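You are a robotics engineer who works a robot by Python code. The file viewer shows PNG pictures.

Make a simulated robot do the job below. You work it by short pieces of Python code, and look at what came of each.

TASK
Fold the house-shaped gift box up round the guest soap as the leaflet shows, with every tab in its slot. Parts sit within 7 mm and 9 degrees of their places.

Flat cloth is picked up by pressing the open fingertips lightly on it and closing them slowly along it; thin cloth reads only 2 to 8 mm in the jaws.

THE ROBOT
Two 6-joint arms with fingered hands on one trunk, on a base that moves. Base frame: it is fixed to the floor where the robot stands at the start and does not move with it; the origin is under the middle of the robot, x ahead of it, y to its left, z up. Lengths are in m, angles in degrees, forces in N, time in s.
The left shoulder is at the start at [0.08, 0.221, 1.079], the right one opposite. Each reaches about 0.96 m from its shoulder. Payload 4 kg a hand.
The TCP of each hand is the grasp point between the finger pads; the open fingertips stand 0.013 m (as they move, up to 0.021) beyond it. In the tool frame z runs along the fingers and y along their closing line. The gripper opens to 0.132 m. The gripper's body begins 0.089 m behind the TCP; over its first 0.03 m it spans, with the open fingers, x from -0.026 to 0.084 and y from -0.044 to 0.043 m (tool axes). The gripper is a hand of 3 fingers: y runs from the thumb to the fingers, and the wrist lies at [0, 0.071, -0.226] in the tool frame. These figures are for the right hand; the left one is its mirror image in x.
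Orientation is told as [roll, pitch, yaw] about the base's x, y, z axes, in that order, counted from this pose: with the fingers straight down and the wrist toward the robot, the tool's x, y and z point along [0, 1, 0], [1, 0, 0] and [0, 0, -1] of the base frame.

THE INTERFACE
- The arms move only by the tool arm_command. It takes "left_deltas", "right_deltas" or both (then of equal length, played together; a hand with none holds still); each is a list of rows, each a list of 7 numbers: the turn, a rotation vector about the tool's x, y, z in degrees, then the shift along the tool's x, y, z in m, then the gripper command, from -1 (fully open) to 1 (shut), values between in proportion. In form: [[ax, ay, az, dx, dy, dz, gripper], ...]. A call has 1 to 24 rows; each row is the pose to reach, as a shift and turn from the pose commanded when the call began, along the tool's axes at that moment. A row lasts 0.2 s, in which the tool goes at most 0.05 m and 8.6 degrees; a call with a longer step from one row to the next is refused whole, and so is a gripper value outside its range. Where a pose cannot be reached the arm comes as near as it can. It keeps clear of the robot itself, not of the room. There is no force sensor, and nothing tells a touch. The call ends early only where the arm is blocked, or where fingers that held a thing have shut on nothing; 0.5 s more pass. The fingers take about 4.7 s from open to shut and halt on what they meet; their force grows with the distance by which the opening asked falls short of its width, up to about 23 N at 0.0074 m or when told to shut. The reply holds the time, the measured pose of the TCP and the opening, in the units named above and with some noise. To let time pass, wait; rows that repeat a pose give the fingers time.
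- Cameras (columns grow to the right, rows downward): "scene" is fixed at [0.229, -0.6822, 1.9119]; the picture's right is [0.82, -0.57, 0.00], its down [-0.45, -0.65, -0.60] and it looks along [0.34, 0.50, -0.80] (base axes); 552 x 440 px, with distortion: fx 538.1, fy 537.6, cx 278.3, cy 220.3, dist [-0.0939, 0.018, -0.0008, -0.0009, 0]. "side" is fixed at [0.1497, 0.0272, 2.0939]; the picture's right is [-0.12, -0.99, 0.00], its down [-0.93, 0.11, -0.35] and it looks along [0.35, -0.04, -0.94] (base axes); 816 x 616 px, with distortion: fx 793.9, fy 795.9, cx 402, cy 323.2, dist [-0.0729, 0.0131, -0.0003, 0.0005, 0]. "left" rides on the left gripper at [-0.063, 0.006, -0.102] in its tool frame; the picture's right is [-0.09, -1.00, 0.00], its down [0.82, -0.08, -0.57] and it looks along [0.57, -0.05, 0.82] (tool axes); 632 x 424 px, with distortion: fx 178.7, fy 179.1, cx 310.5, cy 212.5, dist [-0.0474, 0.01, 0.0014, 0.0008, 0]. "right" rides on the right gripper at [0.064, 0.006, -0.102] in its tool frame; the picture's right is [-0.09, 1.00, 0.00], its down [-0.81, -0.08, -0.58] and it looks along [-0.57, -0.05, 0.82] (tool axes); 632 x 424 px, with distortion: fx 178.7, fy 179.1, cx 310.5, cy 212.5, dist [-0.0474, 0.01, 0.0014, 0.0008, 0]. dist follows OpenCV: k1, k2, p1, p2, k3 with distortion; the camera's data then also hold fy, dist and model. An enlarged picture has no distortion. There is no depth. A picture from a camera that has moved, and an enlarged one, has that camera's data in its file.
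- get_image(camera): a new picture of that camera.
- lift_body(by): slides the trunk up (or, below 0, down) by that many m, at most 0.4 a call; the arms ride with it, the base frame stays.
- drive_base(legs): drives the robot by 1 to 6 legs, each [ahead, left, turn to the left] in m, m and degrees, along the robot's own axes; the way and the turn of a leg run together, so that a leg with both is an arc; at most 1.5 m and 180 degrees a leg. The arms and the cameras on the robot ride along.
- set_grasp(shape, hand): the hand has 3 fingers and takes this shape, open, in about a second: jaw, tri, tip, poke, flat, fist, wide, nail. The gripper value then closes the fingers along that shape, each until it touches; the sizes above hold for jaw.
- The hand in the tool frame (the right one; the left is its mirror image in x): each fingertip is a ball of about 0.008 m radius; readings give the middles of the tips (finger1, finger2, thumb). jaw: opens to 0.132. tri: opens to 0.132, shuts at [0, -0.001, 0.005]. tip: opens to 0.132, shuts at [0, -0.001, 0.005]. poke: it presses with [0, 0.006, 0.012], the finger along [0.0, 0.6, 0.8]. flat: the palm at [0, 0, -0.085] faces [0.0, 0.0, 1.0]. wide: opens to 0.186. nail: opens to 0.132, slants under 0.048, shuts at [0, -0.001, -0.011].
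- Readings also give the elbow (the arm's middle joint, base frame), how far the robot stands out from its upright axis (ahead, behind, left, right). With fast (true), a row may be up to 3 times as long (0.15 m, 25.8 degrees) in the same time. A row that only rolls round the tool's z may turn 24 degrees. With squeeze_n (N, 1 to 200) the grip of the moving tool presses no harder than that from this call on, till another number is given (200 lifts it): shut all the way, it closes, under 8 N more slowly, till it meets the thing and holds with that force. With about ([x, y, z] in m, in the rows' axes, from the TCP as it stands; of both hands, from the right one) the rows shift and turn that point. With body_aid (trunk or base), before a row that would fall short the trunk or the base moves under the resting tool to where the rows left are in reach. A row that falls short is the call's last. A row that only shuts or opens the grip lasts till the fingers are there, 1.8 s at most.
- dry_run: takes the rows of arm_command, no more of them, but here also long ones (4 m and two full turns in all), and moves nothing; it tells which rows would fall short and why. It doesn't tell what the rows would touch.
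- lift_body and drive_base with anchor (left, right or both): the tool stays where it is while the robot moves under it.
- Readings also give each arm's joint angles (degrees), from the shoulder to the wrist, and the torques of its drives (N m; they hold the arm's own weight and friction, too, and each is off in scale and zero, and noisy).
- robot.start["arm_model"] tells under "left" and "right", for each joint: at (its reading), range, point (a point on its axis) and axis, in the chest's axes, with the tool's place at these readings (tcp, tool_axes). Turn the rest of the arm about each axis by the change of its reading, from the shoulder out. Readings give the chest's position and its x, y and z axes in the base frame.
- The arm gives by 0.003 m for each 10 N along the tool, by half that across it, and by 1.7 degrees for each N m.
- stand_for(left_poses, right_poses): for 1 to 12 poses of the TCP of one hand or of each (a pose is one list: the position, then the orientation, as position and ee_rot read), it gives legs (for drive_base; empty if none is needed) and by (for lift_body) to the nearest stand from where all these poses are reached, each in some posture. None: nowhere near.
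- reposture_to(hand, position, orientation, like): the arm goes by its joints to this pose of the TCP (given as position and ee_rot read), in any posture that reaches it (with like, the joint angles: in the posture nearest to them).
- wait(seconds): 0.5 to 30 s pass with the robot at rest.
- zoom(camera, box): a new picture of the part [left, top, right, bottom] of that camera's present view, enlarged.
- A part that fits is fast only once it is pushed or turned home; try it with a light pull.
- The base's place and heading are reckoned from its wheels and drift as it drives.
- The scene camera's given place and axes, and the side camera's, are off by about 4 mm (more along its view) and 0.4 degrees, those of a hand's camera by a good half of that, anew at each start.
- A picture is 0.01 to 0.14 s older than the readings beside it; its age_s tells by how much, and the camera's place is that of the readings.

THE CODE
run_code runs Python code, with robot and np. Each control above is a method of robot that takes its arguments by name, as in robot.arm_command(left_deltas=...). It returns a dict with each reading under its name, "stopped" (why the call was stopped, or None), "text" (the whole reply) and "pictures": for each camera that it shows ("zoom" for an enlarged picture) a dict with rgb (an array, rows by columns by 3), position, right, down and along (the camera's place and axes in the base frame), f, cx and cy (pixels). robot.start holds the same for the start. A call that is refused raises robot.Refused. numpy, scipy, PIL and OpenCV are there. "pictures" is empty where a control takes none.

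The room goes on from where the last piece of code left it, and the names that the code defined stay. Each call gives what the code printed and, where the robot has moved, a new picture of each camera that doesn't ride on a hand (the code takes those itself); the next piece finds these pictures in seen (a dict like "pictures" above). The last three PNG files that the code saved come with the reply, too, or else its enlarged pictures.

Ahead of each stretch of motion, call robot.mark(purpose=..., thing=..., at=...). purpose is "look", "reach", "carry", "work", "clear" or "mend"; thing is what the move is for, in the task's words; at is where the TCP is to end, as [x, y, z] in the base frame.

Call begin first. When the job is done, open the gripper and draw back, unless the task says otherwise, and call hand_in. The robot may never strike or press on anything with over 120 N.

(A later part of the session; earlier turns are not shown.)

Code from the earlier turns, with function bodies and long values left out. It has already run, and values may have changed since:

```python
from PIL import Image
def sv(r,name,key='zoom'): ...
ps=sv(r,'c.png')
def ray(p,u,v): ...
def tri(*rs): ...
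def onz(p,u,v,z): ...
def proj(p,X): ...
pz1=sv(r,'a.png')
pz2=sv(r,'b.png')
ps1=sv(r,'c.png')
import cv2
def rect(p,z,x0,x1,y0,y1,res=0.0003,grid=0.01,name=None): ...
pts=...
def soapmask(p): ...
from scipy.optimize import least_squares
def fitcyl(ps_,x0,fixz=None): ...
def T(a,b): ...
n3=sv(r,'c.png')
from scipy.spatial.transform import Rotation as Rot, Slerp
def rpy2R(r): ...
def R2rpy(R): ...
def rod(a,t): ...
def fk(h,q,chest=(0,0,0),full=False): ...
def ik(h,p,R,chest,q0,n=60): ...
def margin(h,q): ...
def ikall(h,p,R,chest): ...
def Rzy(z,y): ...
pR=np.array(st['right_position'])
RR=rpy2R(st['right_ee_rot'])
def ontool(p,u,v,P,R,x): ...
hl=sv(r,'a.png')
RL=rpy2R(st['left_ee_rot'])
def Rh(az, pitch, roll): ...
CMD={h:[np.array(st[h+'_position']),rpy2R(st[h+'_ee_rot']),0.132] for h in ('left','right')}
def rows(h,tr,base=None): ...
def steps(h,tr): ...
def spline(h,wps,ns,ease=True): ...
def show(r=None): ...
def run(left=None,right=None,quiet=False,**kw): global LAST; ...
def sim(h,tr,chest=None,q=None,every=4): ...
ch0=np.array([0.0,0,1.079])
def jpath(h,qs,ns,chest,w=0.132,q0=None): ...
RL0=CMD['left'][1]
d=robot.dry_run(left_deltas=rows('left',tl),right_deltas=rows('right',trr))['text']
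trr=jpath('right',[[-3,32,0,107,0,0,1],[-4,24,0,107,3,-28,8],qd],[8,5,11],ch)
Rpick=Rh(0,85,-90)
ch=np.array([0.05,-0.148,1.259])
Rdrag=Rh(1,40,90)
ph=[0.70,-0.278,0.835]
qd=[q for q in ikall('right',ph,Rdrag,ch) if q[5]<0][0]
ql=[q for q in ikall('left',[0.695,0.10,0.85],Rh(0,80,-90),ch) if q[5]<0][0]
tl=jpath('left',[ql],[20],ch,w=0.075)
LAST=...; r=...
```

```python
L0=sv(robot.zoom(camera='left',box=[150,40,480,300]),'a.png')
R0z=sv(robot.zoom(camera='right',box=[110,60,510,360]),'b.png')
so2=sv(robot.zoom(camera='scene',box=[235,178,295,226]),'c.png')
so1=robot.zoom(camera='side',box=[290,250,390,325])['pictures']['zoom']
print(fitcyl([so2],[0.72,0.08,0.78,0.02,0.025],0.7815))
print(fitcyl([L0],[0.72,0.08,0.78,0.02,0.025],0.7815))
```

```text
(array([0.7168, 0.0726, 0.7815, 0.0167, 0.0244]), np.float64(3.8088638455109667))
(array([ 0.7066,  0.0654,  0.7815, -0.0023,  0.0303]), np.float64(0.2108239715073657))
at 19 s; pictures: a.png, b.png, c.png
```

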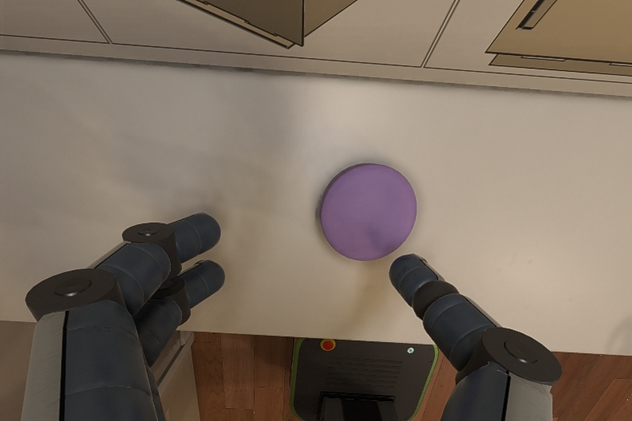

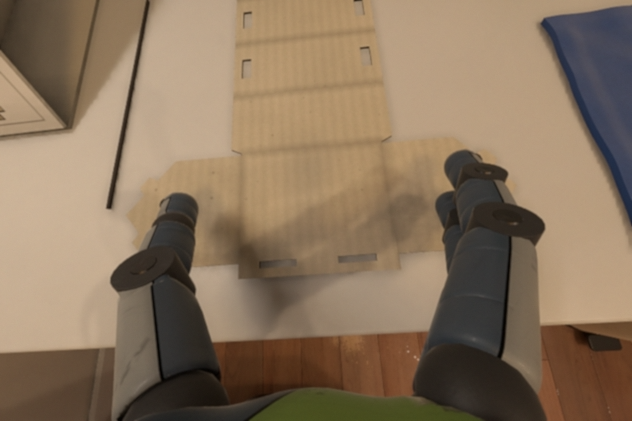

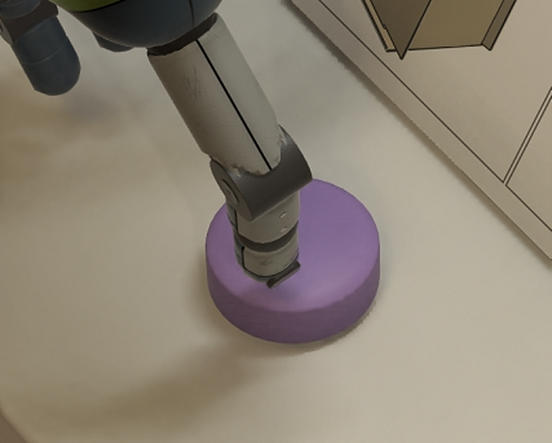

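```python
R1=sv(robot.zoom(camera='right',box=[230,140,380,270]),'a.png')
R2=sv(robot.zoom(camera='right',box=[230,20,380,150]),'b.png')
s3=sv(robot.zoom(camera='side',box=[470,230,610,335]),'c.png')
c3=robot.zoom(camera='scene',box=[295,265,400,350])['pictures']['zoom']
print(L0['position'],R1['position'])
```

```text
[0.7393 0.1092 0.9615] [ 0.6619 -0.2841  0.9492]
at 19 s; pictures: a.png, b.png, c.png
```

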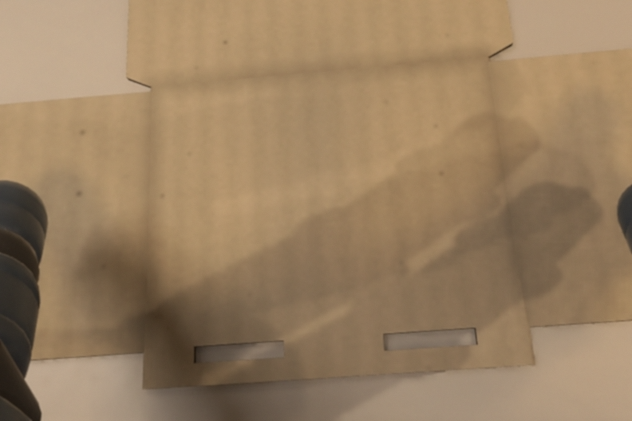

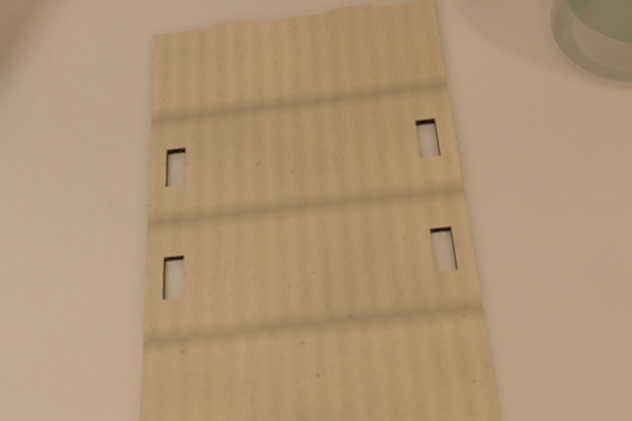

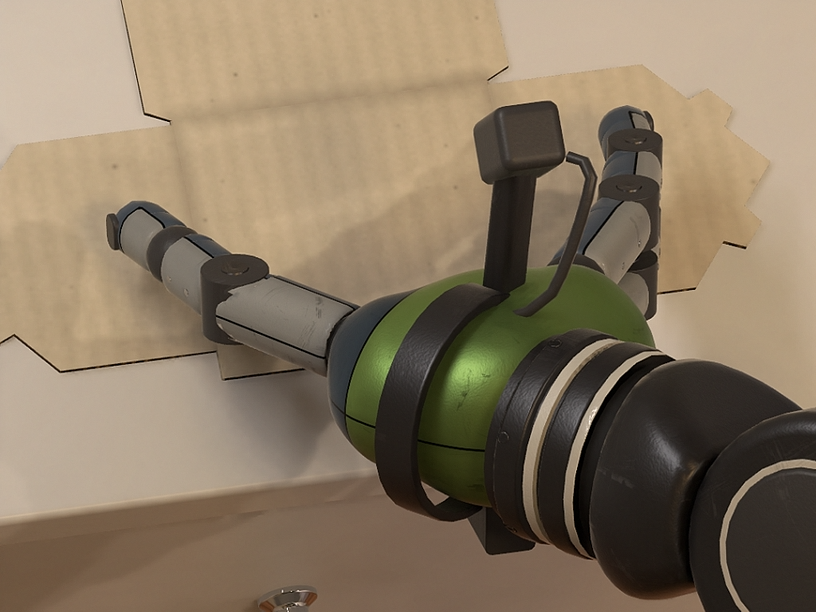

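```python
Image.fromarray(c3['rgb']).save('a.png')
obs={ 'FL':[('side',pz1,296,459),('scene',ps1,132,190),('right',R1,143,389)],
'FR':[('side',pz1,580,422),('scene',ps1,255,329),('right',R1,535,364)],
'bL':[('side',pz1,250,233),('scene',ps1,257,108),('right',R1,151,86)],
'bR':[('side',pz1,528,197),('scene',ps1,380,240),('right',R1,489,57)],
'bL2':[('side',pz1,227,226),('scene',ps1,254,94),('right',R1,127,77)],
'bR2':[('side',pz1,546,185),('scene',ps1,396,245),('right',R1,512,43)],
's1':[('side',pz1,330,427),('scene',ps1,163,199),('right',R1,195,346)],
's6':[('side',pz1,537,401),('scene',ps1,252,299),('right',R1,475,327)],
'h1':[('side',pz2,204,260),('scene',ps,322,88),('right',R2,167,149)],
'h6':[('side',pz2,517,222),('scene',ps,422,184),('right',R2,435,119)],
'k1':[('side',pz2,233,402),('scene',ps1,371,29),('right',R2,164,258)],
'k6':[('side',pz2,550,363),('scene',ps1,498,156),('right',R2,451,226)],
'EL':[('side',pz2,149,91),('scene',ps,381,41),('right',R2,156,35)]}
tip=lambda h,i:CMD[h][0]+CMD[h][1]@np.array(LAST[h+'_fingertips'][i])
known=[(tip('right',2),'side',s3,141,226),(tip('right',0),'side',s3,625,131),(tip('left',2),'scene',so2,268,254)]
def corr(p,c):
    Rc=Rot.from_rotvec(c[3:]).as_matrix();q=dict(p);q['position']=p['position']+c[:3]
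    for k in ('right','down','along'):q[k]=Rc@p[k]
    return q
names=list(obs);cams=['side','scene','right']
def ba(x):
    cc={c:x[6*i:6*i+6] for i,c in enumerate(cams)};z=x[18];res=[]
    for j,n in enumerate(names):
        X=np.r_[x[19+2*j:21+2*j],z]
        for c,p,u,v in obs[n]: res+=list((proj(corr(p,cc[c]),X)[0]-[u,v])/1.2)
    for X,c,p,u,v in known: res+=list((proj(corr(p,cc[c]),X)[0]-[u,v])/6)
    for c in cams: res+=list(cc[c][:3]/(0.002 if c=='right' else 0.004))+list(cc[c][3:]/np.radians(0.25 if c=='right' else 0.4))
    return np.array(res)
x0=np.r_[np.zeros(18),0.783,np.concatenate([onz(obs[n][0][1],*obs[n][0][2:],0.783)[:2] for n in names])]
s=least_squares(ba,x0,x_scale=0.001);print(s.x[:18].reshape(3,6),s.x[18],np.round(s.fun[-24:],1),np.std(s.fun))
print(dict(zip(names,s.x[19:].reshape(-1,2))))
for i in range(3): print(proj(R0z,tip('right',i)),proj(L0,tip('left',i)),proj(corr(c3,s.x[6:12]),tip('right',i)))
```

```text
[[ 0.0004 -0.0005 -0.0014  0.0011 -0.0019 -0.0022]
 [-0.0003  0.      0.002   0.0087 -0.0004 -0.0057]
 [ 0.0005 -0.0009  0.0007 -0.0015  0.0024  0.0007]] 0.7990395739132177 [ 0.6  0.3  0.2  0.   0.4 -0.7  0.1 -0.1 -0.4  0.2 -0.3 -0.3 -0.1  0.   0.5  1.2 -0.1 -0.8  0.3 -0.5  0.4 -0.3  0.5  0.2] 0.3745557669671361
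{'FL': array([ 0.6642, -0.225 ]), 'FR': array([ 0.6659, -0.3261]), 'bL': array([ 0.7524, -0.2237]), 'bR': array([ 0.7538, -0.3245]), 'bL2': array([ 0.7562, -0.216 ]), 'bR2': array([ 0.7579, -0.3317]), 's1': array([ 0.6746, -0.2387]), 's6': array([ 0.6758, -0.3123]), 'h1': array([ 0.8905, -0.2202]), 'h6': array([ 0.8918, -0.3233]), 'k1': array([ 0.838 , -0.2211]), 'k6': array([ 0.8396, -0.324 ]), 'EL': array([ 0.9556, -0.2128])}
[[466.8046 163.291 ]] [[211.3002 227.4867]] [[408.0595 279.4913]]
[[455.7422 204.7414]] [[215.4289 273.7146]] [[375.41  316.827]]
[[178.5893 207.0506]] [[417.8291 268.7591]] [[173.9755  59.5731]]
at 19 s; pictures: a.png
```

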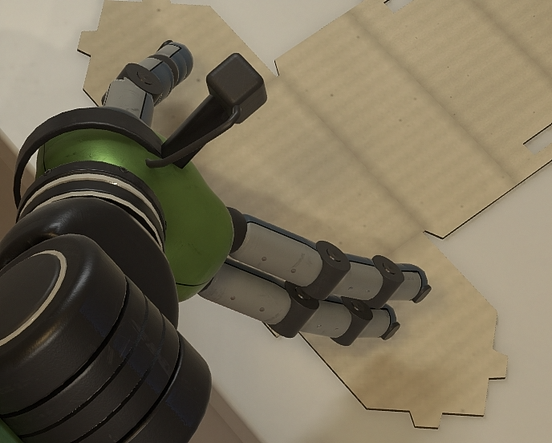

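```python
CC={'side':s.x[:6].copy(),'scene':s.x[6:12].copy()}
def toolcam(h,p):
    # camera data expressed in the tool frame (nominal mount)
    sg=1 if h=='right' else -1
    P=np.array(LAST[h+'_position']);R=rpy2R(LAST[h+'_ee_rot'])
    return R.T@(p['position']-P),R.T@np.c_[p['right'],p['down'],p['along']]
print(toolcam('right',R1),toolcam('left',L0))
print(RR.T@(n3['position']-pR),RR.T@np.c_[n3['right'],n3['down'],n3['along']]);print(RL.T@np.c_[hl['right'],hl['down'],hl['along']])
TZ={}
tiles=[]
for h in ('left','right'):
    full=robot.get_image(camera=h)['pictures'][h];row=[]
    for i in range(3):
        u,v=proj(full,tip(h,i))[0];p=robot.zoom(camera=h,box=[int(u-36),int(v-24),int(u+36),int(v+24)])['pictures']['zoom'];TZ[h,i]=p
        im=p['rgb'].copy();X=tip(h,i);d=X-p['position'];d/=np.linalg.norm(d);a=np.cross(d,[1,0,0.3]);a/=np.linalg.norm(a);b=np.cross(d,a)
        for t in np.linspace(0,2*np.pi,40): cv2.circle(im,tuple(np.round(proj(p,X+0.0085*(a*np.cos(t)+b*np.sin(t)))[0]).astype(int).tolist()),2,(255,0,0),-1)
        row.append(im)
    tiles.append(np.hstack(row))
Image.fromarray(np.vstack(tiles)).save('a.png')
```

```text
(array([ 0.0632,  0.005 , -0.1026]), array([[-0.0921, -0.8153, -0.5717],
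       [ 0.9958, -0.0771, -0.0506],
       [-0.0028, -0.5739,  0.819 ]])) (array([-0.0632,  0.008 , -0.1025]), array([[-0.0919,  0.8154,  0.5715],
       [-0.9958, -0.0751, -0.0529],
       [-0.0002, -0.5739,  0.8189]]))
[ 0.063   0.0053 -0.1011] [[-0.0933 -0.8155 -0.5712]
 [ 0.9956 -0.0766 -0.0532]
 [-0.0004 -0.5738  0.819 ]]
[[-0.0944  0.8145  0.5724]
 [-0.9956 -0.0767 -0.055 ]
 [-0.0008 -0.575   0.8182]]
at 19 s; pictures: a.png
```

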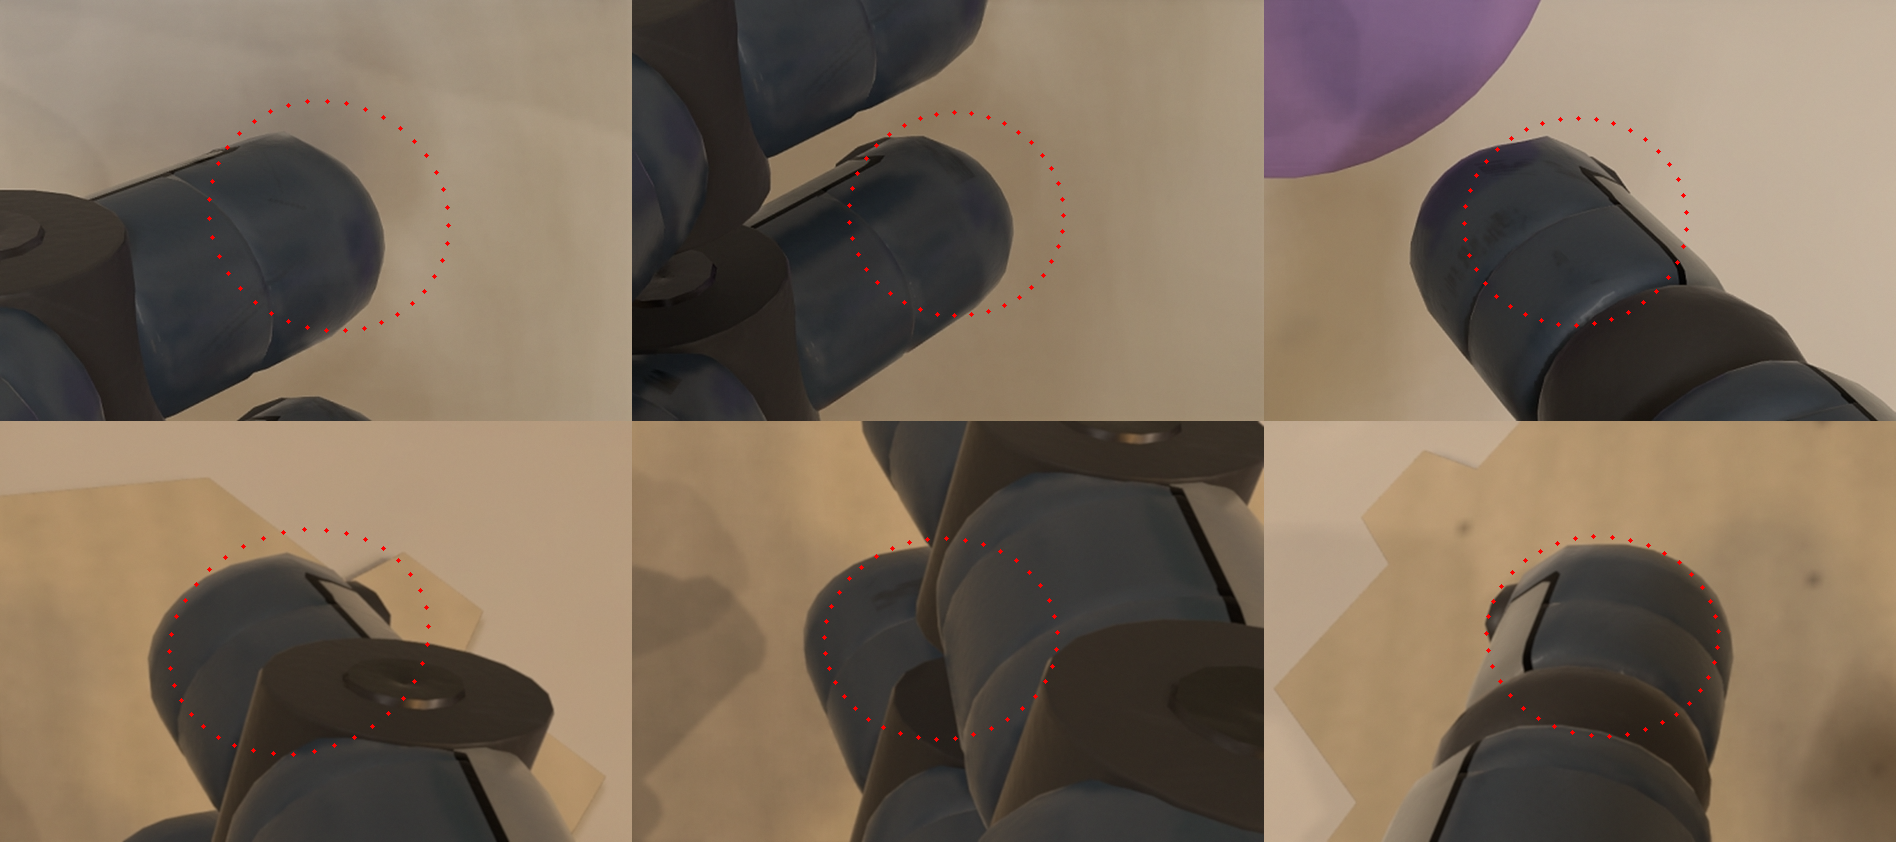

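```python
def orth(M):
    u,_,v=np.linalg.svd(M);return u@v
MOUNT={'right':[np.array([0.0635,0.006,-0.102]),orth(np.array([[-0.0927,-0.8154,-0.5715],[0.9957,-0.0765,-0.0528],[0,-0.5739,0.819]]))],
       'left':[np.array([-0.0635,0.006,-0.102]),orth(np.array([[-0.093,0.815,0.572],[-0.9957,-0.076,-0.0535],[0,-0.5744,0.8186]]))]}
def hc(h,p,pose=None,m=None):
    P,R=(pose or CMD[h])[:2];q=dict(p);q['position']=P+R@(MOUNT[h][0] if m is None else m);q['right'],q['down'],q['along']=(R@MOUNT[h][1]).T;return q
sil={('left',0):[(280,133),(325,155),(362,188),(384,240),(375,290),(340,325)],('left',1):[(920,136),(975,165),(1005,200),(1012,235),(1000,280),(970,310)],('left',2):[(1411,255),(1422,205),(1460,165),(1500,148),(1546,137)],
('right',0):[(149,660),(165,615),(200,582),(245,561),(288,553)],('right',1):[(804,650),(822,600),(860,565),(915,547)],('right',2):[(1732,655),(1720,605),(1685,567),(1630,545),(1567,546)]}
for h in ('left','right'):
    def f(m):
        res=[]
        for i in range(3):
            q=hc(h,TZ[h,i],m=m)
            for u,v in sil[h,i]:
                o,d=ray(q,u-632*i,v-(421 if h=='right' else 0));res.append((np.linalg.norm(np.cross(tip(h,i)-o,d))-(0.0088 if i==2 else 0.008))/0.0006)
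        return np.r_[res,(m-MOUNT[h][0])/0.0025]
    sm=least_squares(f,MOUNT[h][0],x_scale=0.001);print(h,sm.x,np.round(sm.fun,1));MOUNT[h][0]=sm.x
for n in obs: obs[n][2]=('right',hc('right',obs[n][2][1]),*obs[n][2][2:])
known+= [(tip('right',2),'scene',c3,174,60),(tip('right',0),'scene',c3,408,283),(tip('right',1),'scene',c3,377,321)]
s=least_squares(ba,x0,x_scale=0.001);print(s.x[:18].reshape(3,6),s.x[18],np.std(s.fun));print(dict(zip(names,s.x[19:].reshape(-1,2))))
CC={'side':s.x[:6].copy(),'scene':s.x[6:12].copy()}
ZC=s.x[18]
print(fitcyl([hc('left',L0),corr(so2,CC['scene'])],[0.72,0.08,0.80,0.02,0.025]))
print(fitcyl([hc('left',L0),corr(so2,CC['scene'])],[0.72,0.08,0.80,0.02,0.025],ZC-0.0015))
```

```text
left [-0.0642  0.0054 -0.1006] [ 0.1 -0.6 -0.5 -0.2 -0.3 -0.9  1.1  0.4  0.7  0.5  0.1 -0.5  0.6  0.1 -0.9 -1.3 -0.3 -0.3 -0.3  0.6]
right [ 0.0648  0.007  -0.1045] [ 0.  -0.1 -0.5 -0.5 -0.1  0.5  0.1  0.3  0.9  0.5  0.  -0.3 -0.3  0.4  0.5  0.4 -1. ]
[[ 0.0007 -0.001  -0.0014  0.0008 -0.0018 -0.0015]
 [-0.0001  0.0005  0.0016  0.0087 -0.0009 -0.005 ]
 [ 0.0003  0.0002  0.0001 -0.0031  0.003   0.0004]] 0.8012796187290588 0.3709489548293892
{'FL': array([ 0.6636, -0.2251]), 'FR': array([ 0.6654, -0.3261]), 'bL': array([ 0.7517, -0.2237]), 'bR': array([ 0.7531, -0.3244]), 'bL2': array([ 0.7555, -0.2161]), 'bR2': array([ 0.7572, -0.3316]), 's1': array([ 0.674 , -0.2388]), 's6': array([ 0.6753, -0.3123]), 'h1': array([ 0.8895, -0.2201]), 'h6': array([ 0.8908, -0.323 ]), 'k1': array([ 0.8371, -0.2211]), 'k6': array([ 0.8387, -0.3238]), 'EL': array([ 0.9545, -0.2127])}
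(array([0.715 , 0.0703, 0.8046, 0.017 , 0.0239]), np.float64(2.7688364194177884))
(array([0.7156, 0.0712, 0.7998, 0.0228, 0.023 ]), np.float64(3.518822453925607))
at 19 s; pictures: none, as the robot has not moved
```

```python
CMD['left'][0]=CMD['left'][0]+[-0.0006,0.0017,0]
ZT=0.7998;ZC=0.8013
BOX=[np.array([0.7126,-0.2748,ZT]),1.0]
def B(u,v,w,box=None):
    box=box or BOX;return box[0]+rod([0,0,1],box[1])@np.array([u,v,w])
Rdrag2=rod([1,0,0],-3.45)@Rh(1,40,90)
tp=np.array([[0.012,0.074,0.005],[-0.012,0.074,0.005],[0,-0.075,0.004]])@Rdrag2.T;print(tp)
zd=ZC+0.0084-tp[1:,2].mean()-0.0012
pd=np.array([0.722,-0.275,zd])
trr=spline('right',[(pd+[0,0,0.008],Rdrag2,0.132),(pd,Rdrag2,0.132)],[6,5])
ps_=np.array([0.7147,0.072,0.8165])
tl=spline('left',[(ps_+[0,0.001,0.027],Rpick,0.072),(ps_,Rpick,0.064)],[5,6])
robot.mark(purpose='reach',thing='guest soap',at=ps_.tolist())
run(left=tl,right=trr)
run(left=[[ps_,Rpick,0.036]]*2,squeeze_n=9)
```

```text
[[ 0.0128 -0.0733  0.0104]
 [-0.0026 -0.0747 -0.0079]
 [ 0.0018  0.0748 -0.0071]]
left p [0.7147 0.0717 0.8156] err mm [ 0.  -0.3 -0.9] rot err [ 0.2 -0.1  0.3] w 0.0648 
   q [7.1, 32.2, 0.0, 77.8, 42.0, -105.4, 94.7] tq [1.5, 18.24, -0.13, 7.32, 0.45, 0.21, 0.13] 
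   tips [[-0.0119, 0.0409, 0.0048], [0.0122, 0.0412, 0.0045], [0.0001, -0.0408, 0.0039]]
right p [ 0.7223 -0.2749  0.8158] err mm [ 0.3  0.1 -0.2] rot err [ 0.2  0.  -0. ] w 0.1319 
   q [-3.9, 7.1, 0.0, 101.9, 39.9, -65.7, 70.3] tq [0.9, 9.7, -0.43, 6.15, 0.1, 0.14, 0.26] 
   tips [[0.0114, 0.0737, 0.0054], [-0.0118, 0.0735, 0.0044], [0.0008, -0.0746, 0.0041]]
t 21.8 chest [0.0526, -0.147, 1.2595] stopped None
left p [0.7148 0.0717 0.8156] err mm [ 0.1 -0.3 -0.9] rot err [ 0.2 -0.1  0.3] w 0.0446 
   q [7.1, 32.2, 0.0, 77.8, 42.0, -105.4, 94.7] tq [1.66, 18.92, -0.04, 7.65, 0.46, 0.16, 0.12] 
   tips [[-0.0119, 0.0305, 0.0049], [0.0118, 0.0307, 0.0059], [0.0002, -0.0301, 0.002]]
right p [ 0.7223 -0.2749  0.8158] err mm [ 0.3  0.1 -0.2] rot err [ 0.2  0.  -0. ] w 0.1319 
   q [-3.9, 7.1, 0.0, 101.9, 39.9, -65.8, 70.3] tq [0.41, 9.05, -0.67, 5.97, 0.09, 0.07, 0.28] 
   tips [[0.0114, 0.0737, 0.0054], [-0.0118, 0.0735, 0.0044], [0.0008, -0.0746, 0.0041]]
t 22.8 chest [0.0526, -0.147, 1.2595] stopped None
at 23 s; pictures: scene, side
```

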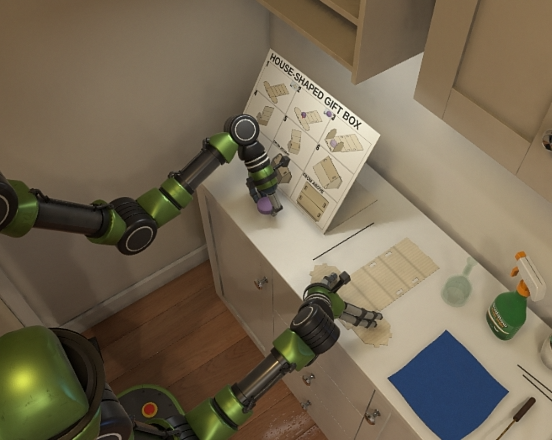

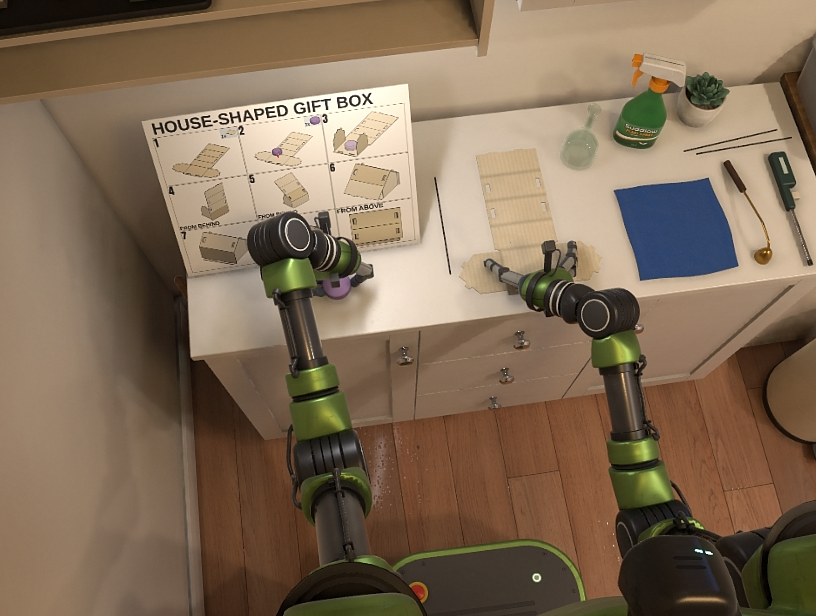

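```python
L1=sv(robot.zoom(camera='left',box=[225,150,405,270]),'a.png');L1pose=[c.copy() if hasattr(c,'copy') else c for c in CMD['left']]
R3=sv(robot.zoom(camera='right',box=[160,110,460,310]),'b.png')
c3=sv(robot.zoom(camera='scene',box=[295,260,405,350]),'c.png')
```

```text
at 23 s; pictures: a.png, b.png, c.png
```

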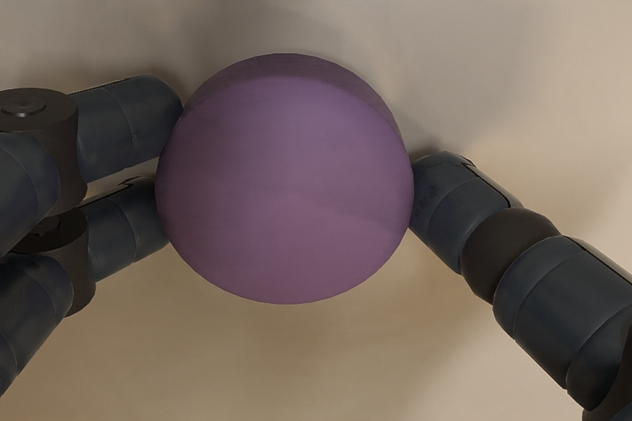

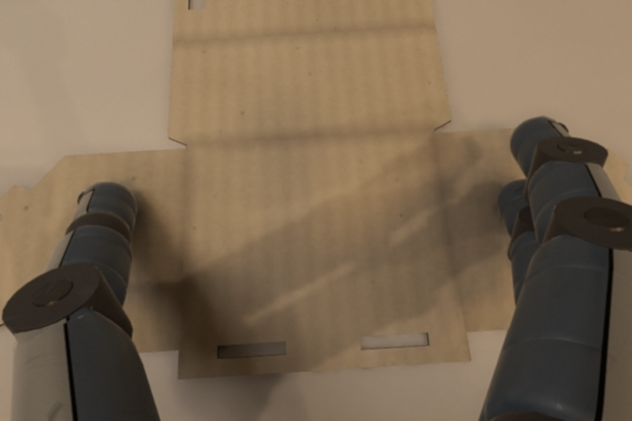

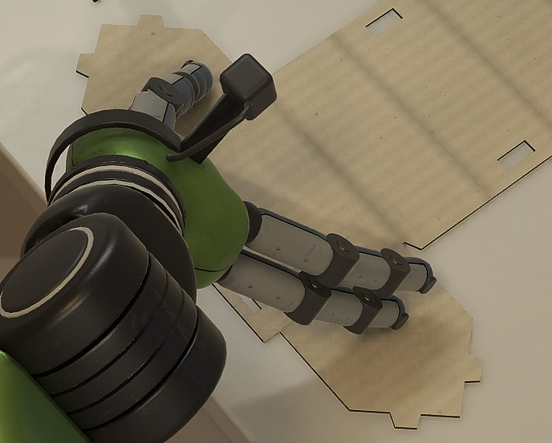

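```python
print(fitcyl([hc('left',L1)],[0.715,0.072,0.80,0.02,0.024],ZT))
ub=rod([0,0,1],1)@[1,0,0]
p1=pd+[0,0,-0.0007]
trr=[[p1,Rdrag2,0.132]]+[[p1-ub*0.065*(0.5-0.5*np.cos(np.pi*k/11)),Rdrag2,0.132] for k in range(1,12)]
tl=spline('left',[(ps_+[-0.003,-0.004,0.03],Rpick,0.036),([0.68,-0.08,0.865],Rpick,0.036)],[4,8])
robot.mark(purpose='work',thing='gift box blank',at=trr[-1][0].tolist())
run(left=tl,right=trr)
R3=sv(robot.zoom(camera='right',box=[160,110,460,310]),'b.png')
```

```text
(array([0.7135, 0.0721, 0.7998, 0.0229, 0.0217]), np.float64(5.695922221439176))
left p [ 0.6802 -0.0806  0.8645] err mm [ 0.2 -0.6 -0.5] rot err [ 0.3 -0.1  0.3] w 0.0435 
   q [-8.8, 29.7, 0.0, 90.3, 39.7, -103.5, 112.8] tq [1.41, 17.61, -0.18, 7.55, 0.49, 0.35, 0.17] 
   tips [[-0.0119, 0.0305, 0.0049], [0.0122, 0.0299, 0.0048], [0.0004, -0.0294, 0.0045]]
right p [ 0.6582 -0.2759  0.8173] err mm [1.2 0.2 2. ] rot err [ 0.3 -0.1  0. ] w 0.1317 
   q [-4.4, -2.4, 0.0, 112.8, 39.2, -66.5, 71.5] tq [-0.27, 4.18, -0.8, 4.73, -0.07, -0.47, 0.55] 
   tips [[0.0114, 0.0737, 0.0054], [-0.0118, 0.0735, 0.0044], [0.0008, -0.0746, 0.0041]]
t 25.7 chest [0.0521, -0.1475, 1.2595] stopped None
at 26 s; pictures: scene, side, b.png
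```

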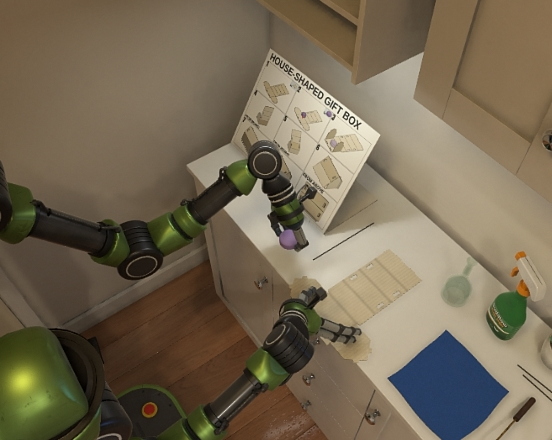

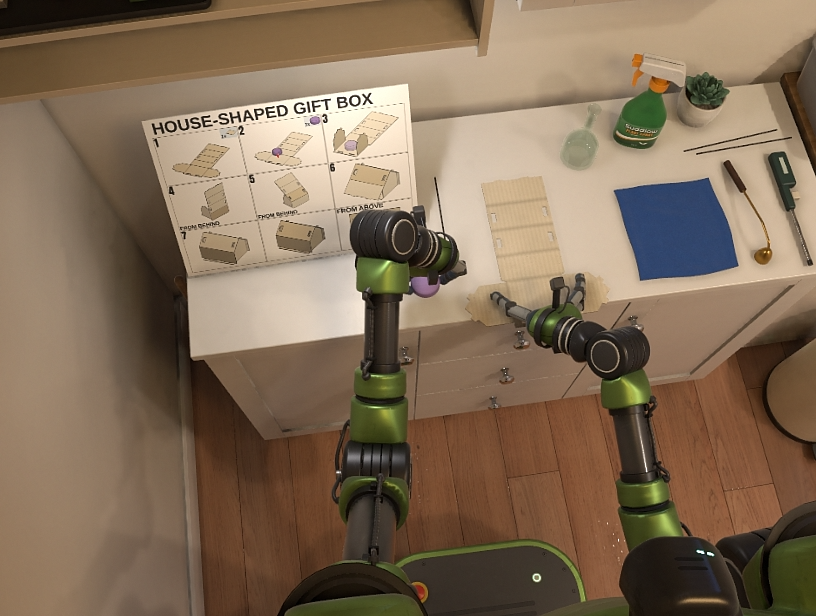

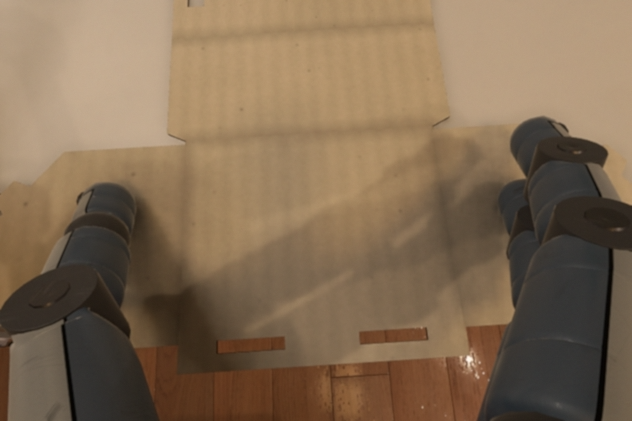

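```python
def toB(X,box=None):
    box=box or BOX;return rod([0,0,1],box[1]).T@(X-box[0])
for k,v in pts.items(): print(k,np.round(toB(onz(corr(pz2,CC['side']),*v,ZC))[:2]*1e3,1),end='; ')
VH=0.0497;U0=0.0396;LS=[0.0499,0.0521,0.0521,0.0484];TH=0.0015
def chain(ang):
    P=[np.array([U0,TH/2])];a=0;A=[]
    for l,t in zip(LS,ang):
        a+=np.radians(t);A.append(a);P.append(P[-1]+l*np.array([np.cos(a),np.sin(a)]))
    return np.array(P),np.array(A)
def spt(ang,k,s,v,n=0):
    P,A=chain(ang);q=P[k]+s*np.array([np.cos(A[k]),np.sin(A[k])])+n*np.array([-np.sin(A[k]),np.cos(A[k])]);return np.array([q[0],v,q[1]])
def gpt(sg,g,u,s,n=0):
    g=np.radians(g);return np.array([u,sg*(VH+s*np.cos(g)-n*np.sin(g)),TH/2+s*np.sin(g)+n*np.cos(g)])
GO=[(-.0385,.0504),(-.0385,.0988),(-.0249,.1107),(-.0273,.1176),(-.0197,.1239),(-.0136,.1201),(0,.1313)];GO=[(u,v-VH) for u,v in GO+[(-u,v) for u,v in GO[-2::-1]]]
def wires(gl=0,gr=0,ang=(0,0,0,0),n=TH/2):
    W=[np.array([(-.0481,.0504,TH),(U0,.0504,TH),(U0,-.0504,TH),(-.0481,-.0504,TH),(-.0481,.0504,TH)])]
    for sg,g in ((1,gl),(-1,gr)):
        W.append(np.array([(u,sg*v,TH) for u,v in [(-.0422,.013),(-.038,.013),(-.038,.0368),(-.0422,.0368),(-.0422,.013)]]))
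        W.append(np.array([gpt(sg,g,u,s,n) for u,s in GO]))
        for k in (1,2): W.append(np.array([spt(ang,k,s,sg*v,n) for s,v in [(.0166,.0439),(.0354,.0439),(.0354,.0514),(.0166,.0514),(.0166,.0439)]]))
    for k in range(4):
        o=[(0,.0578),(LS[k],.0578)] if k else [(0,.0504),(.004,.0578),(LS[0],.0578)]
        if k==3:o+=[(LS[3],.0358),(LS[3]+.0026,.0329),(LS[3]+.0026,.017),(LS[3],.0143)]
        o=o+[(s,-v) for s,v in o[::-1]];W.append(np.array([spt(ang,k,s,v,n) for s,v in o]))
    return W
def Bm(P,box=None):
    box=box or BOX;R=rod([0,0,1],box[1])@(rod([0,-1,0],box[2]) if len(box)>2 else np.eye(3))@(rod([1,0,0],box[3]) if len(box)>3 else np.eye(3));return box[0]+np.asarray(P)@R.T
def overlay(p,W,name,box=None,al=0.6):
    im=p['rgb'].copy()
    for w in W: cv2.polylines(im,[np.round(proj(p,Bm(w,box))*16).astype(np.int32)],False,(255,0,0),1,cv2.LINE_AA,4)
    Image.fromarray(cv2.addWeighted(im,al,p['rgb'],1-al,0)).save(name)
def cal(cam,p): return corr(p,CC[cam]) if cam in CC else hc(cam,p)
def look(cam,X,rad,name=None,gamma=1):
    full=cal(cam,robot.get_image(camera=cam)['pictures'][cam]);X=np.array(X,float)
    d=X-full['position'];z=d@full['along'];x,y=d@full['right']/z,d@full['down']/z;k={'side':(-.0729,.0131),'scene':(-.0939,.018)}.get(cam,(-.0474,.01));r2=x*x+y*y;k=1+k[0]*r2+k[1]*r2*r2
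    u,v=full['cx']+full['f']*x*k,full['cy']+full['f']*y*k;H,Wd=full['rgb'].shape[:2];a=min(rad/z*full['f'],H/2);b=min(a*Wd/H,Wd/2)
    u=np.clip(u,b,Wd-b);v=np.clip(v,a,H-a)
    p=cal(cam,robot.zoom(camera=cam,box=[int(u-b),int(v-a),int(u+b),int(v+a)])['pictures']['zoom'])
    if gamma!=1: p['rgb']=(255*(p['rgb']/255.)**gamma).astype(np.uint8)
    if name: Image.fromarray(p['rgb']).save(name)
    return p
BOX=[BOX[0]-ub*0.064,1.0]
a=look('side',B(0.02,0,0),0.11);overlay(a,wires(),'a.png')
b=look('scene',B(0.02,0,0),0.11);overlay(b,wires(),'b.png')
overlay(hc('right',R3,[CMD['right'][0]+[0.0005,0,0.0015],CMD['right'][1]]),wires(),'c.png')
```

```text
EL [242.9  58.1]; ER [242.9 -58.3]; t1 [242.8  36.1]; t2 [245.4  32.7]; t3 [245.1  17.1]; t4 [242.8  14.2]; t5 [243.  -14.5]; t6 [245.3 -17. ]; t7 [245.3 -33. ]; t8 [243.  -35.6]; c3L [194.2  57.4]; c3R [194.  -57.6]; c2L [141.5  57.3]; c2R [140.9 -57.9]; c1L [89.7 57.3]; c1R [ 89.6 -57.5]; h1 [178.   51.4]; h2 [177.6  44. ]; h3 [158.7  43.8]; h4 [158.6  51.3]; h5 [177.9 -44.1]; h6 [177.6 -51.3]; h7 [158.9 -51.4]; h8 [158.8 -43.9]; k1 [125.7  51.5]; k2 [125.3  43.8]; k3 [106.9  43.9]; k4 [106.8  51. ]; k5 [125.6 -43.9]; k6 [125.3 -51.4]; k7 [106.7 -51.4]; k8 [106.7 -43.9];
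at 26 s; pictures: a.png, b.png, c.png
```

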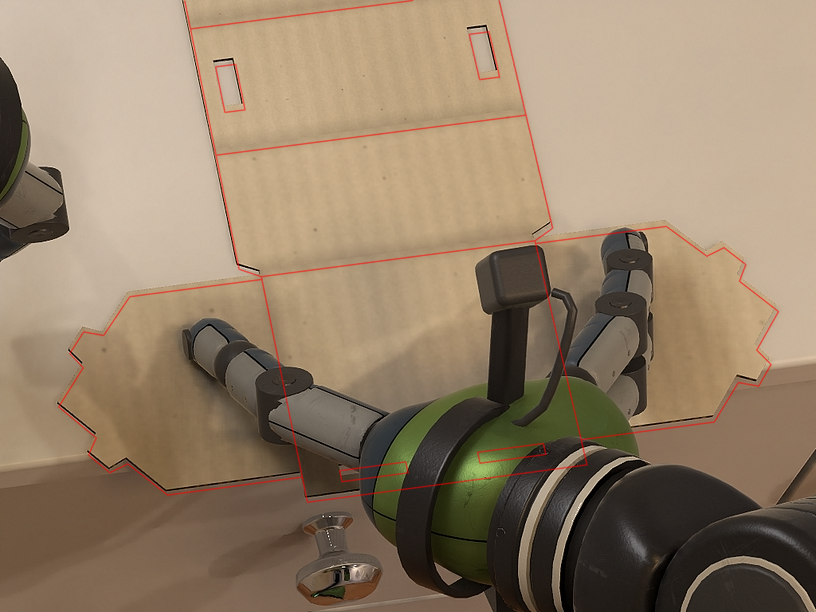

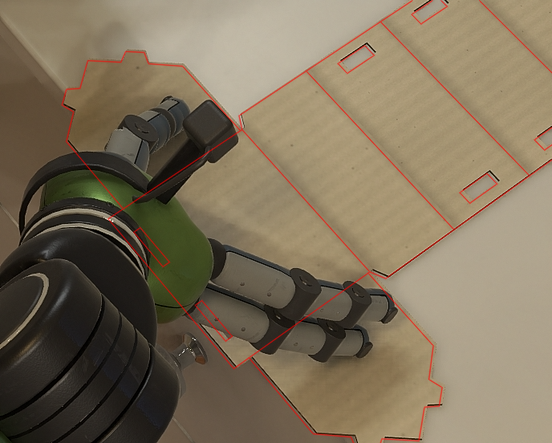

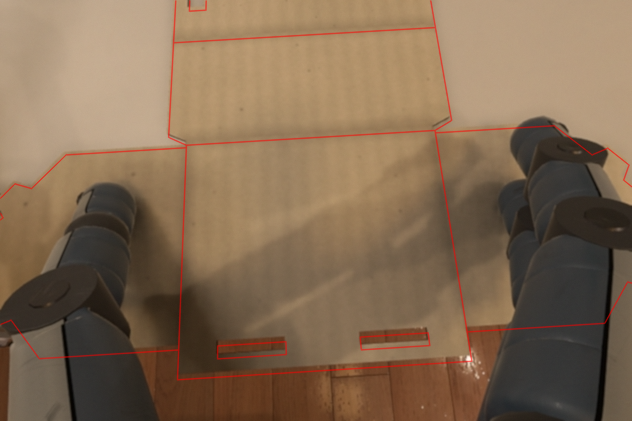

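```python
def handpts(h,pose):
    p,R,w=pose;sg=1 if h=='right' else -1;y=w/2+0.0085;S_=[]
    def seg(a,b,r,n=5):
        for t in np.linspace(0,1,n): S_.append([*(np.array(a)*(1-t)+np.array(b)*t),r])
    yk=np.interp(y,[0.008,0.046,0.0745],[0.036,0.05,0.057])
    for x in (0.012,-0.012):
        seg([x,y,0.005],[x,min(y+0.002,0.07),-0.018],0.0085,3);seg([x,min(y+0.002,0.07),-0.018],[x,yk,-0.05],0.0105,4);seg([x,yk,-0.05],[x,0.03,-0.095],0.012,4)
    seg([0,-y,0.004],[0,-yk,-0.049],0.0095,6);seg([0,-yk,-0.049],[0,-0.03,-0.09],0.0125,4)
    for yy in (-0.018,0,0.018): S_.append([0,yy,-0.112,0.03])
    seg([0,0,-0.135],[0,0.071,-0.226],0.04,4);S_.append([0,0.071,-0.226,0.058]);seg([sg*0.03,0.006,-0.115],[sg*0.07,0.006,-0.11],0.017,3)
    S_=np.array(S_);return p+S_[:,:3]@R.T,S_[:,3]
def handgap(tl,trr):
    N=max(len(tl),len(trr));out=[]
    for i in range(N):
        a,ra=handpts('left',tl[min(i,len(tl)-1)]);b,rb=handpts('right',trr[min(i,len(trr)-1)])
        out.append((np.linalg.norm(a[:,None]-b[None],axis=2)-ra[:,None]-rb[None]).min())
    return np.round(np.array(out)*1e3).astype(int)
def tablegap(h,tr):
    out=[]
    for t in tr:
        a,r=handpts(h,t);dx=(0.627-(a[:,1]+0.2755)*0.0175)-a[:,0];dz=a[:,2]-ZT
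        out.append((np.where((dx>0)|(dz>0),np.hypot(np.maximum(dx,0),np.maximum(dz,0)),np.maximum(dx,dz))-r).min())
    return np.round(np.array(out)*1e3).astype(int)
BOX=[B(0.0016-0.004,0.0005,0),1.0]
p2=CMD['right'][0]-ub*0.004
Rg=rod(ub,4.3)@Rh(1,0,90)
pu=B(-0.037,0,-0.024)
trr=[[CMD['right'][0]-ub*0.002,Rdrag2,0.132],[p2,Rdrag2,0.132]]
sav=CMD['right'];CMD['right']=trr[-1]
trr+=spline('right',[(p2+[-0.002,0,0.012],Rdrag2,0.132),(B(-0.062,0,0.027),Rh(1,20,90),0.132),(B(-0.072,0,0.0),Rh(1,10,92),0.132),(B(-0.064,0,-0.024),Rh(1,3,94),0.132),(pu+[-0.004,0,0],Rg,0.132)],[2,5,3,3,3])
CMD['right']=sav
Rpl=Rh(0,85,-90)
pp=B(0,0,0)+[-0.0004,-0.0018,0];pp[2]=0.8165
tl=spline('left',[([0.675,-0.11,0.868],Rpl,0.036),(pp+[0,0.01,0.04],Rpl,0.036),(pp+[0,0,0.012],Rpl,0.036)],[5,9,4])
print(handgap(tl,trr),tablegap('right',trr));sim('left',tl,every=0);sim('right',trr,every=0)
d=robot.dry_run(left_deltas=rows('left',tl),right_deltas=rows('right',trr))['text'];print(d)
if 'fall short' not in d and handgap(tl,trr).min()>10:
    robot.mark(purpose='carry',thing='guest soap',at=pp.tolist())
    run(left=tl,right=trr)
    a=look('left',B(0,0,0),0.08);overlay(a,wires(),'a.png')
    b=look('right',B(0,0,0),0.08);overlay(b,wires(),'b.png')
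    c=look('scene',B(0,0,0),0.12);overlay(c,wires(),'c.png')
```

```text
[92 90 83 74 66 61 58 60 64 58 59 65 72 76 71 63 55 51] [-1 -1  3  9 11  9 12 25 36 39 39 38 36 33 28 21 13  8]
left margin 11.7 err 1e-05 max dq 2.7
right margin 27.8 err 2e-05 max dq 12.8
every row is in reach
left fingertips at the last pose, as now bent (base frame): [[0.659, -0.247, 0.824], [0.635, -0.247, 0.822], [0.647, -0.307, 0.824]]
right fingertips at the last pose, as now bent (base frame): [[0.611, -0.351, 0.782], [0.611, -0.349, 0.758], [0.608, -0.201, 0.781]]
left p [ 0.6479 -0.2782  0.8274] err mm [ 2.1 -0.9 -1.1] rot err [ 0.2 -0.1  0.3] w 0.0435 
   q [-29.4, 33.0, 0.0, 78.2, 31.6, -85.6, 122.8] tq [1.66, 19.42, -0.3, 7.92, 0.38, 0.37, 0.13] 
   tips [[-0.0119, 0.0305, 0.0049], [0.0122, 0.0299, 0.0048], [0.0004, -0.0294, 0.0045]]
right p [ 0.604  -0.2768  0.7759] err mm [-1.2 -0.7  0.1] rot err [-0.   0.1  0.2] w 0.1316 
   q [-4.0, -16.8, 0.0, 93.1, 111.5, -40.5, -21.8] tq [0.38, 2.54, -0.8, 7.08, 0.18, -0.5, 0.06] 
   tips [[0.0114, 0.0737, 0.0054], [-0.0118, 0.0735, 0.0044], [0.0008, -0.0746, 0.0041]]
t 30.0 chest [0.0516, -0.148, 1.2599] stopped None
at 30 s; pictures: scene, side, a.png, b.png, c.png
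```

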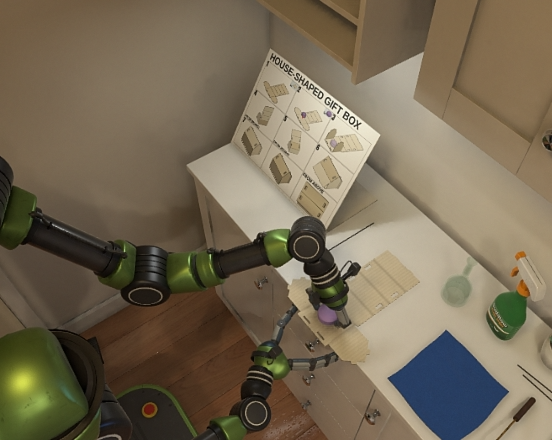

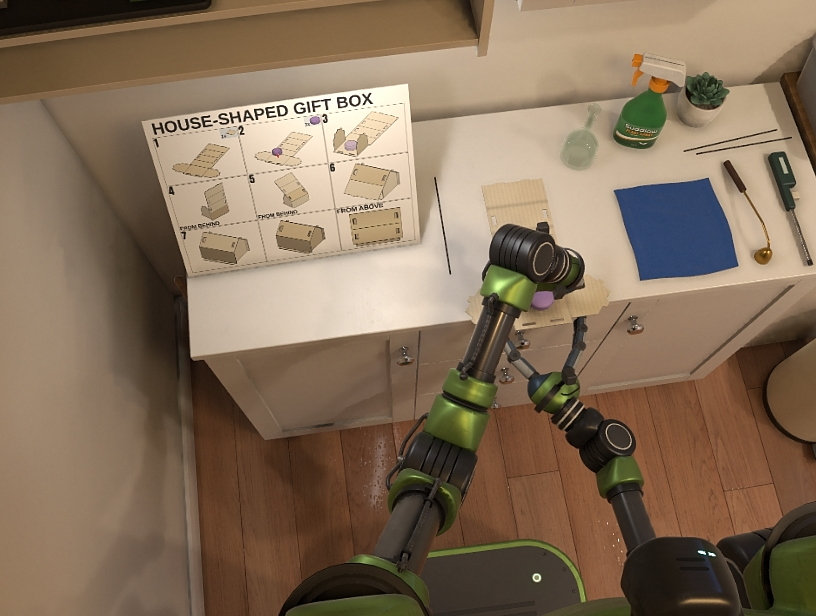

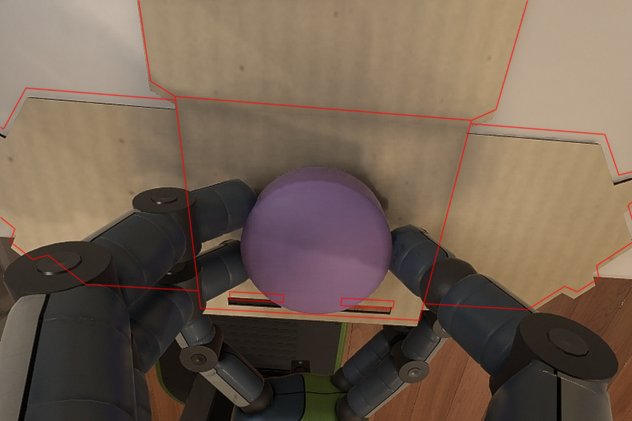

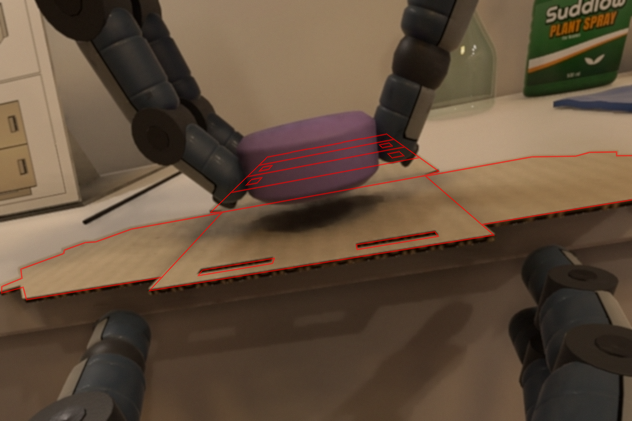

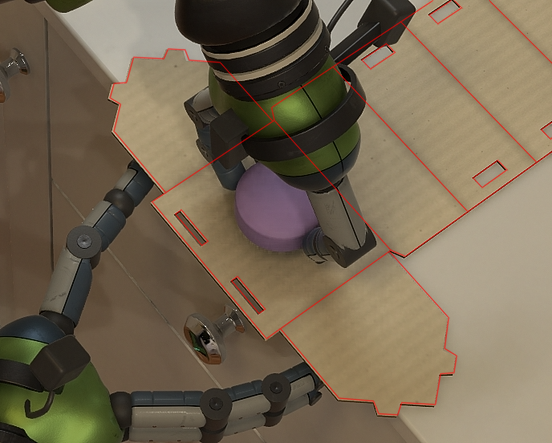

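```python
BOX=[B(-0.0009,0.0002,0),1.0]
pp2=pp+[-0.002,0.001,0.0005]
run(left=spline('left',[(pp2,Rpl,0.036)],[5]))
pg=B(-0.0355,0,0.030)
robot.mark(purpose='work',thing='gables of the gift box',at=pg.tolist())
trr=spline('right',[(B(-0.0365,0,-0.017),Rg,0.132),(B(-0.036,0,0.015),Rg,0.132),(pg,Rg,0.128)],[2,8,4])
print(tablegap('right',trr))
run(right=trr)
a=look('left',B(0,0,0.02),0.08);overlay(a,wires(70,70),'a.png',al=0.4)
b=look('right',B(0,0,0.03),0.08);overlay(b,wires(70,70),'b.png',al=0.4)
c=look('scene',B(0,0,0.02),0.12,'c.png')
```

```text
left p [ 0.6449 -0.2769  0.8185] err mm [ 1.1 -0.6  1.5] rot err [ 0.2 -0.1  0.3] w 0.0435 
   q [-29.4, 32.2, 0.0, 77.8, 31.6, -84.6, 122.1] tq [1.44, 17.21, -0.14, 7.36, 0.24, 0.07, 0.24] 
   tips [[-0.0127, 0.0294, 0.0046], [0.0122, 0.0299, 0.0048], [0.0004, -0.0294, 0.0045]]
right p [ 0.6038 -0.2768  0.7759] err mm [-1.4 -0.7  0.1] rot err [-0.   0.1  0.2] w 0.1316 
   q [-4.0, -16.8, 0.0, 93.1, 111.5, -40.5, -21.8] tq [0.62, 3.57, -0.56, 6.73, 0.29, -0.55, -0.01] 
   tips [[0.0114, 0.0737, 0.0054], [-0.0118, 0.0735, 0.0044], [0.0008, -0.0746, 0.0041]]
t 31.4 chest [0.0514, -0.148, 1.2599] stopped None
[7 5 5 5 4 4 4 4 4 4 4 6 8 9]
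left p [ 0.645  -0.2771  0.8183] err mm [ 1.2 -0.8  1.3] rot err [ 0.3 -0.1  0.3] w 0.0442 
   q [-29.4, 32.3, 0.0, 77.7, 31.6, -84.6, 122.1] tq [1.84, 17.49, -0.17, 6.99, 0.26, 0.36, 0.1] 
   tips [[-0.0127, 0.0294, 0.0046], [0.0122, 0.0299, 0.0048], [0.0004, -0.0294, 0.0045]]
right p [ 0.6097 -0.2757  0.8298] err mm [-0.1  0.2 -0. ] rot err [-0.   0.1  0.2] w 0.1259 
   q [-4.0, -18.4, 0.0, 103.7, 100.8, -38.0, -8.1] tq [0.43, 3.53, -0.79, 8.14, 0.31, -0.32, -0.03] 
   tips [[0.0113, 0.0689, 0.0063], [-0.012, 0.0671, 0.0071], [-0.0011, -0.0681, 0.0044]]
t 34.8 chest [0.0514, -0.148, 1.2599] stopped None
at 35 s; pictures: scene, side, a.png, b.png, c.png
```

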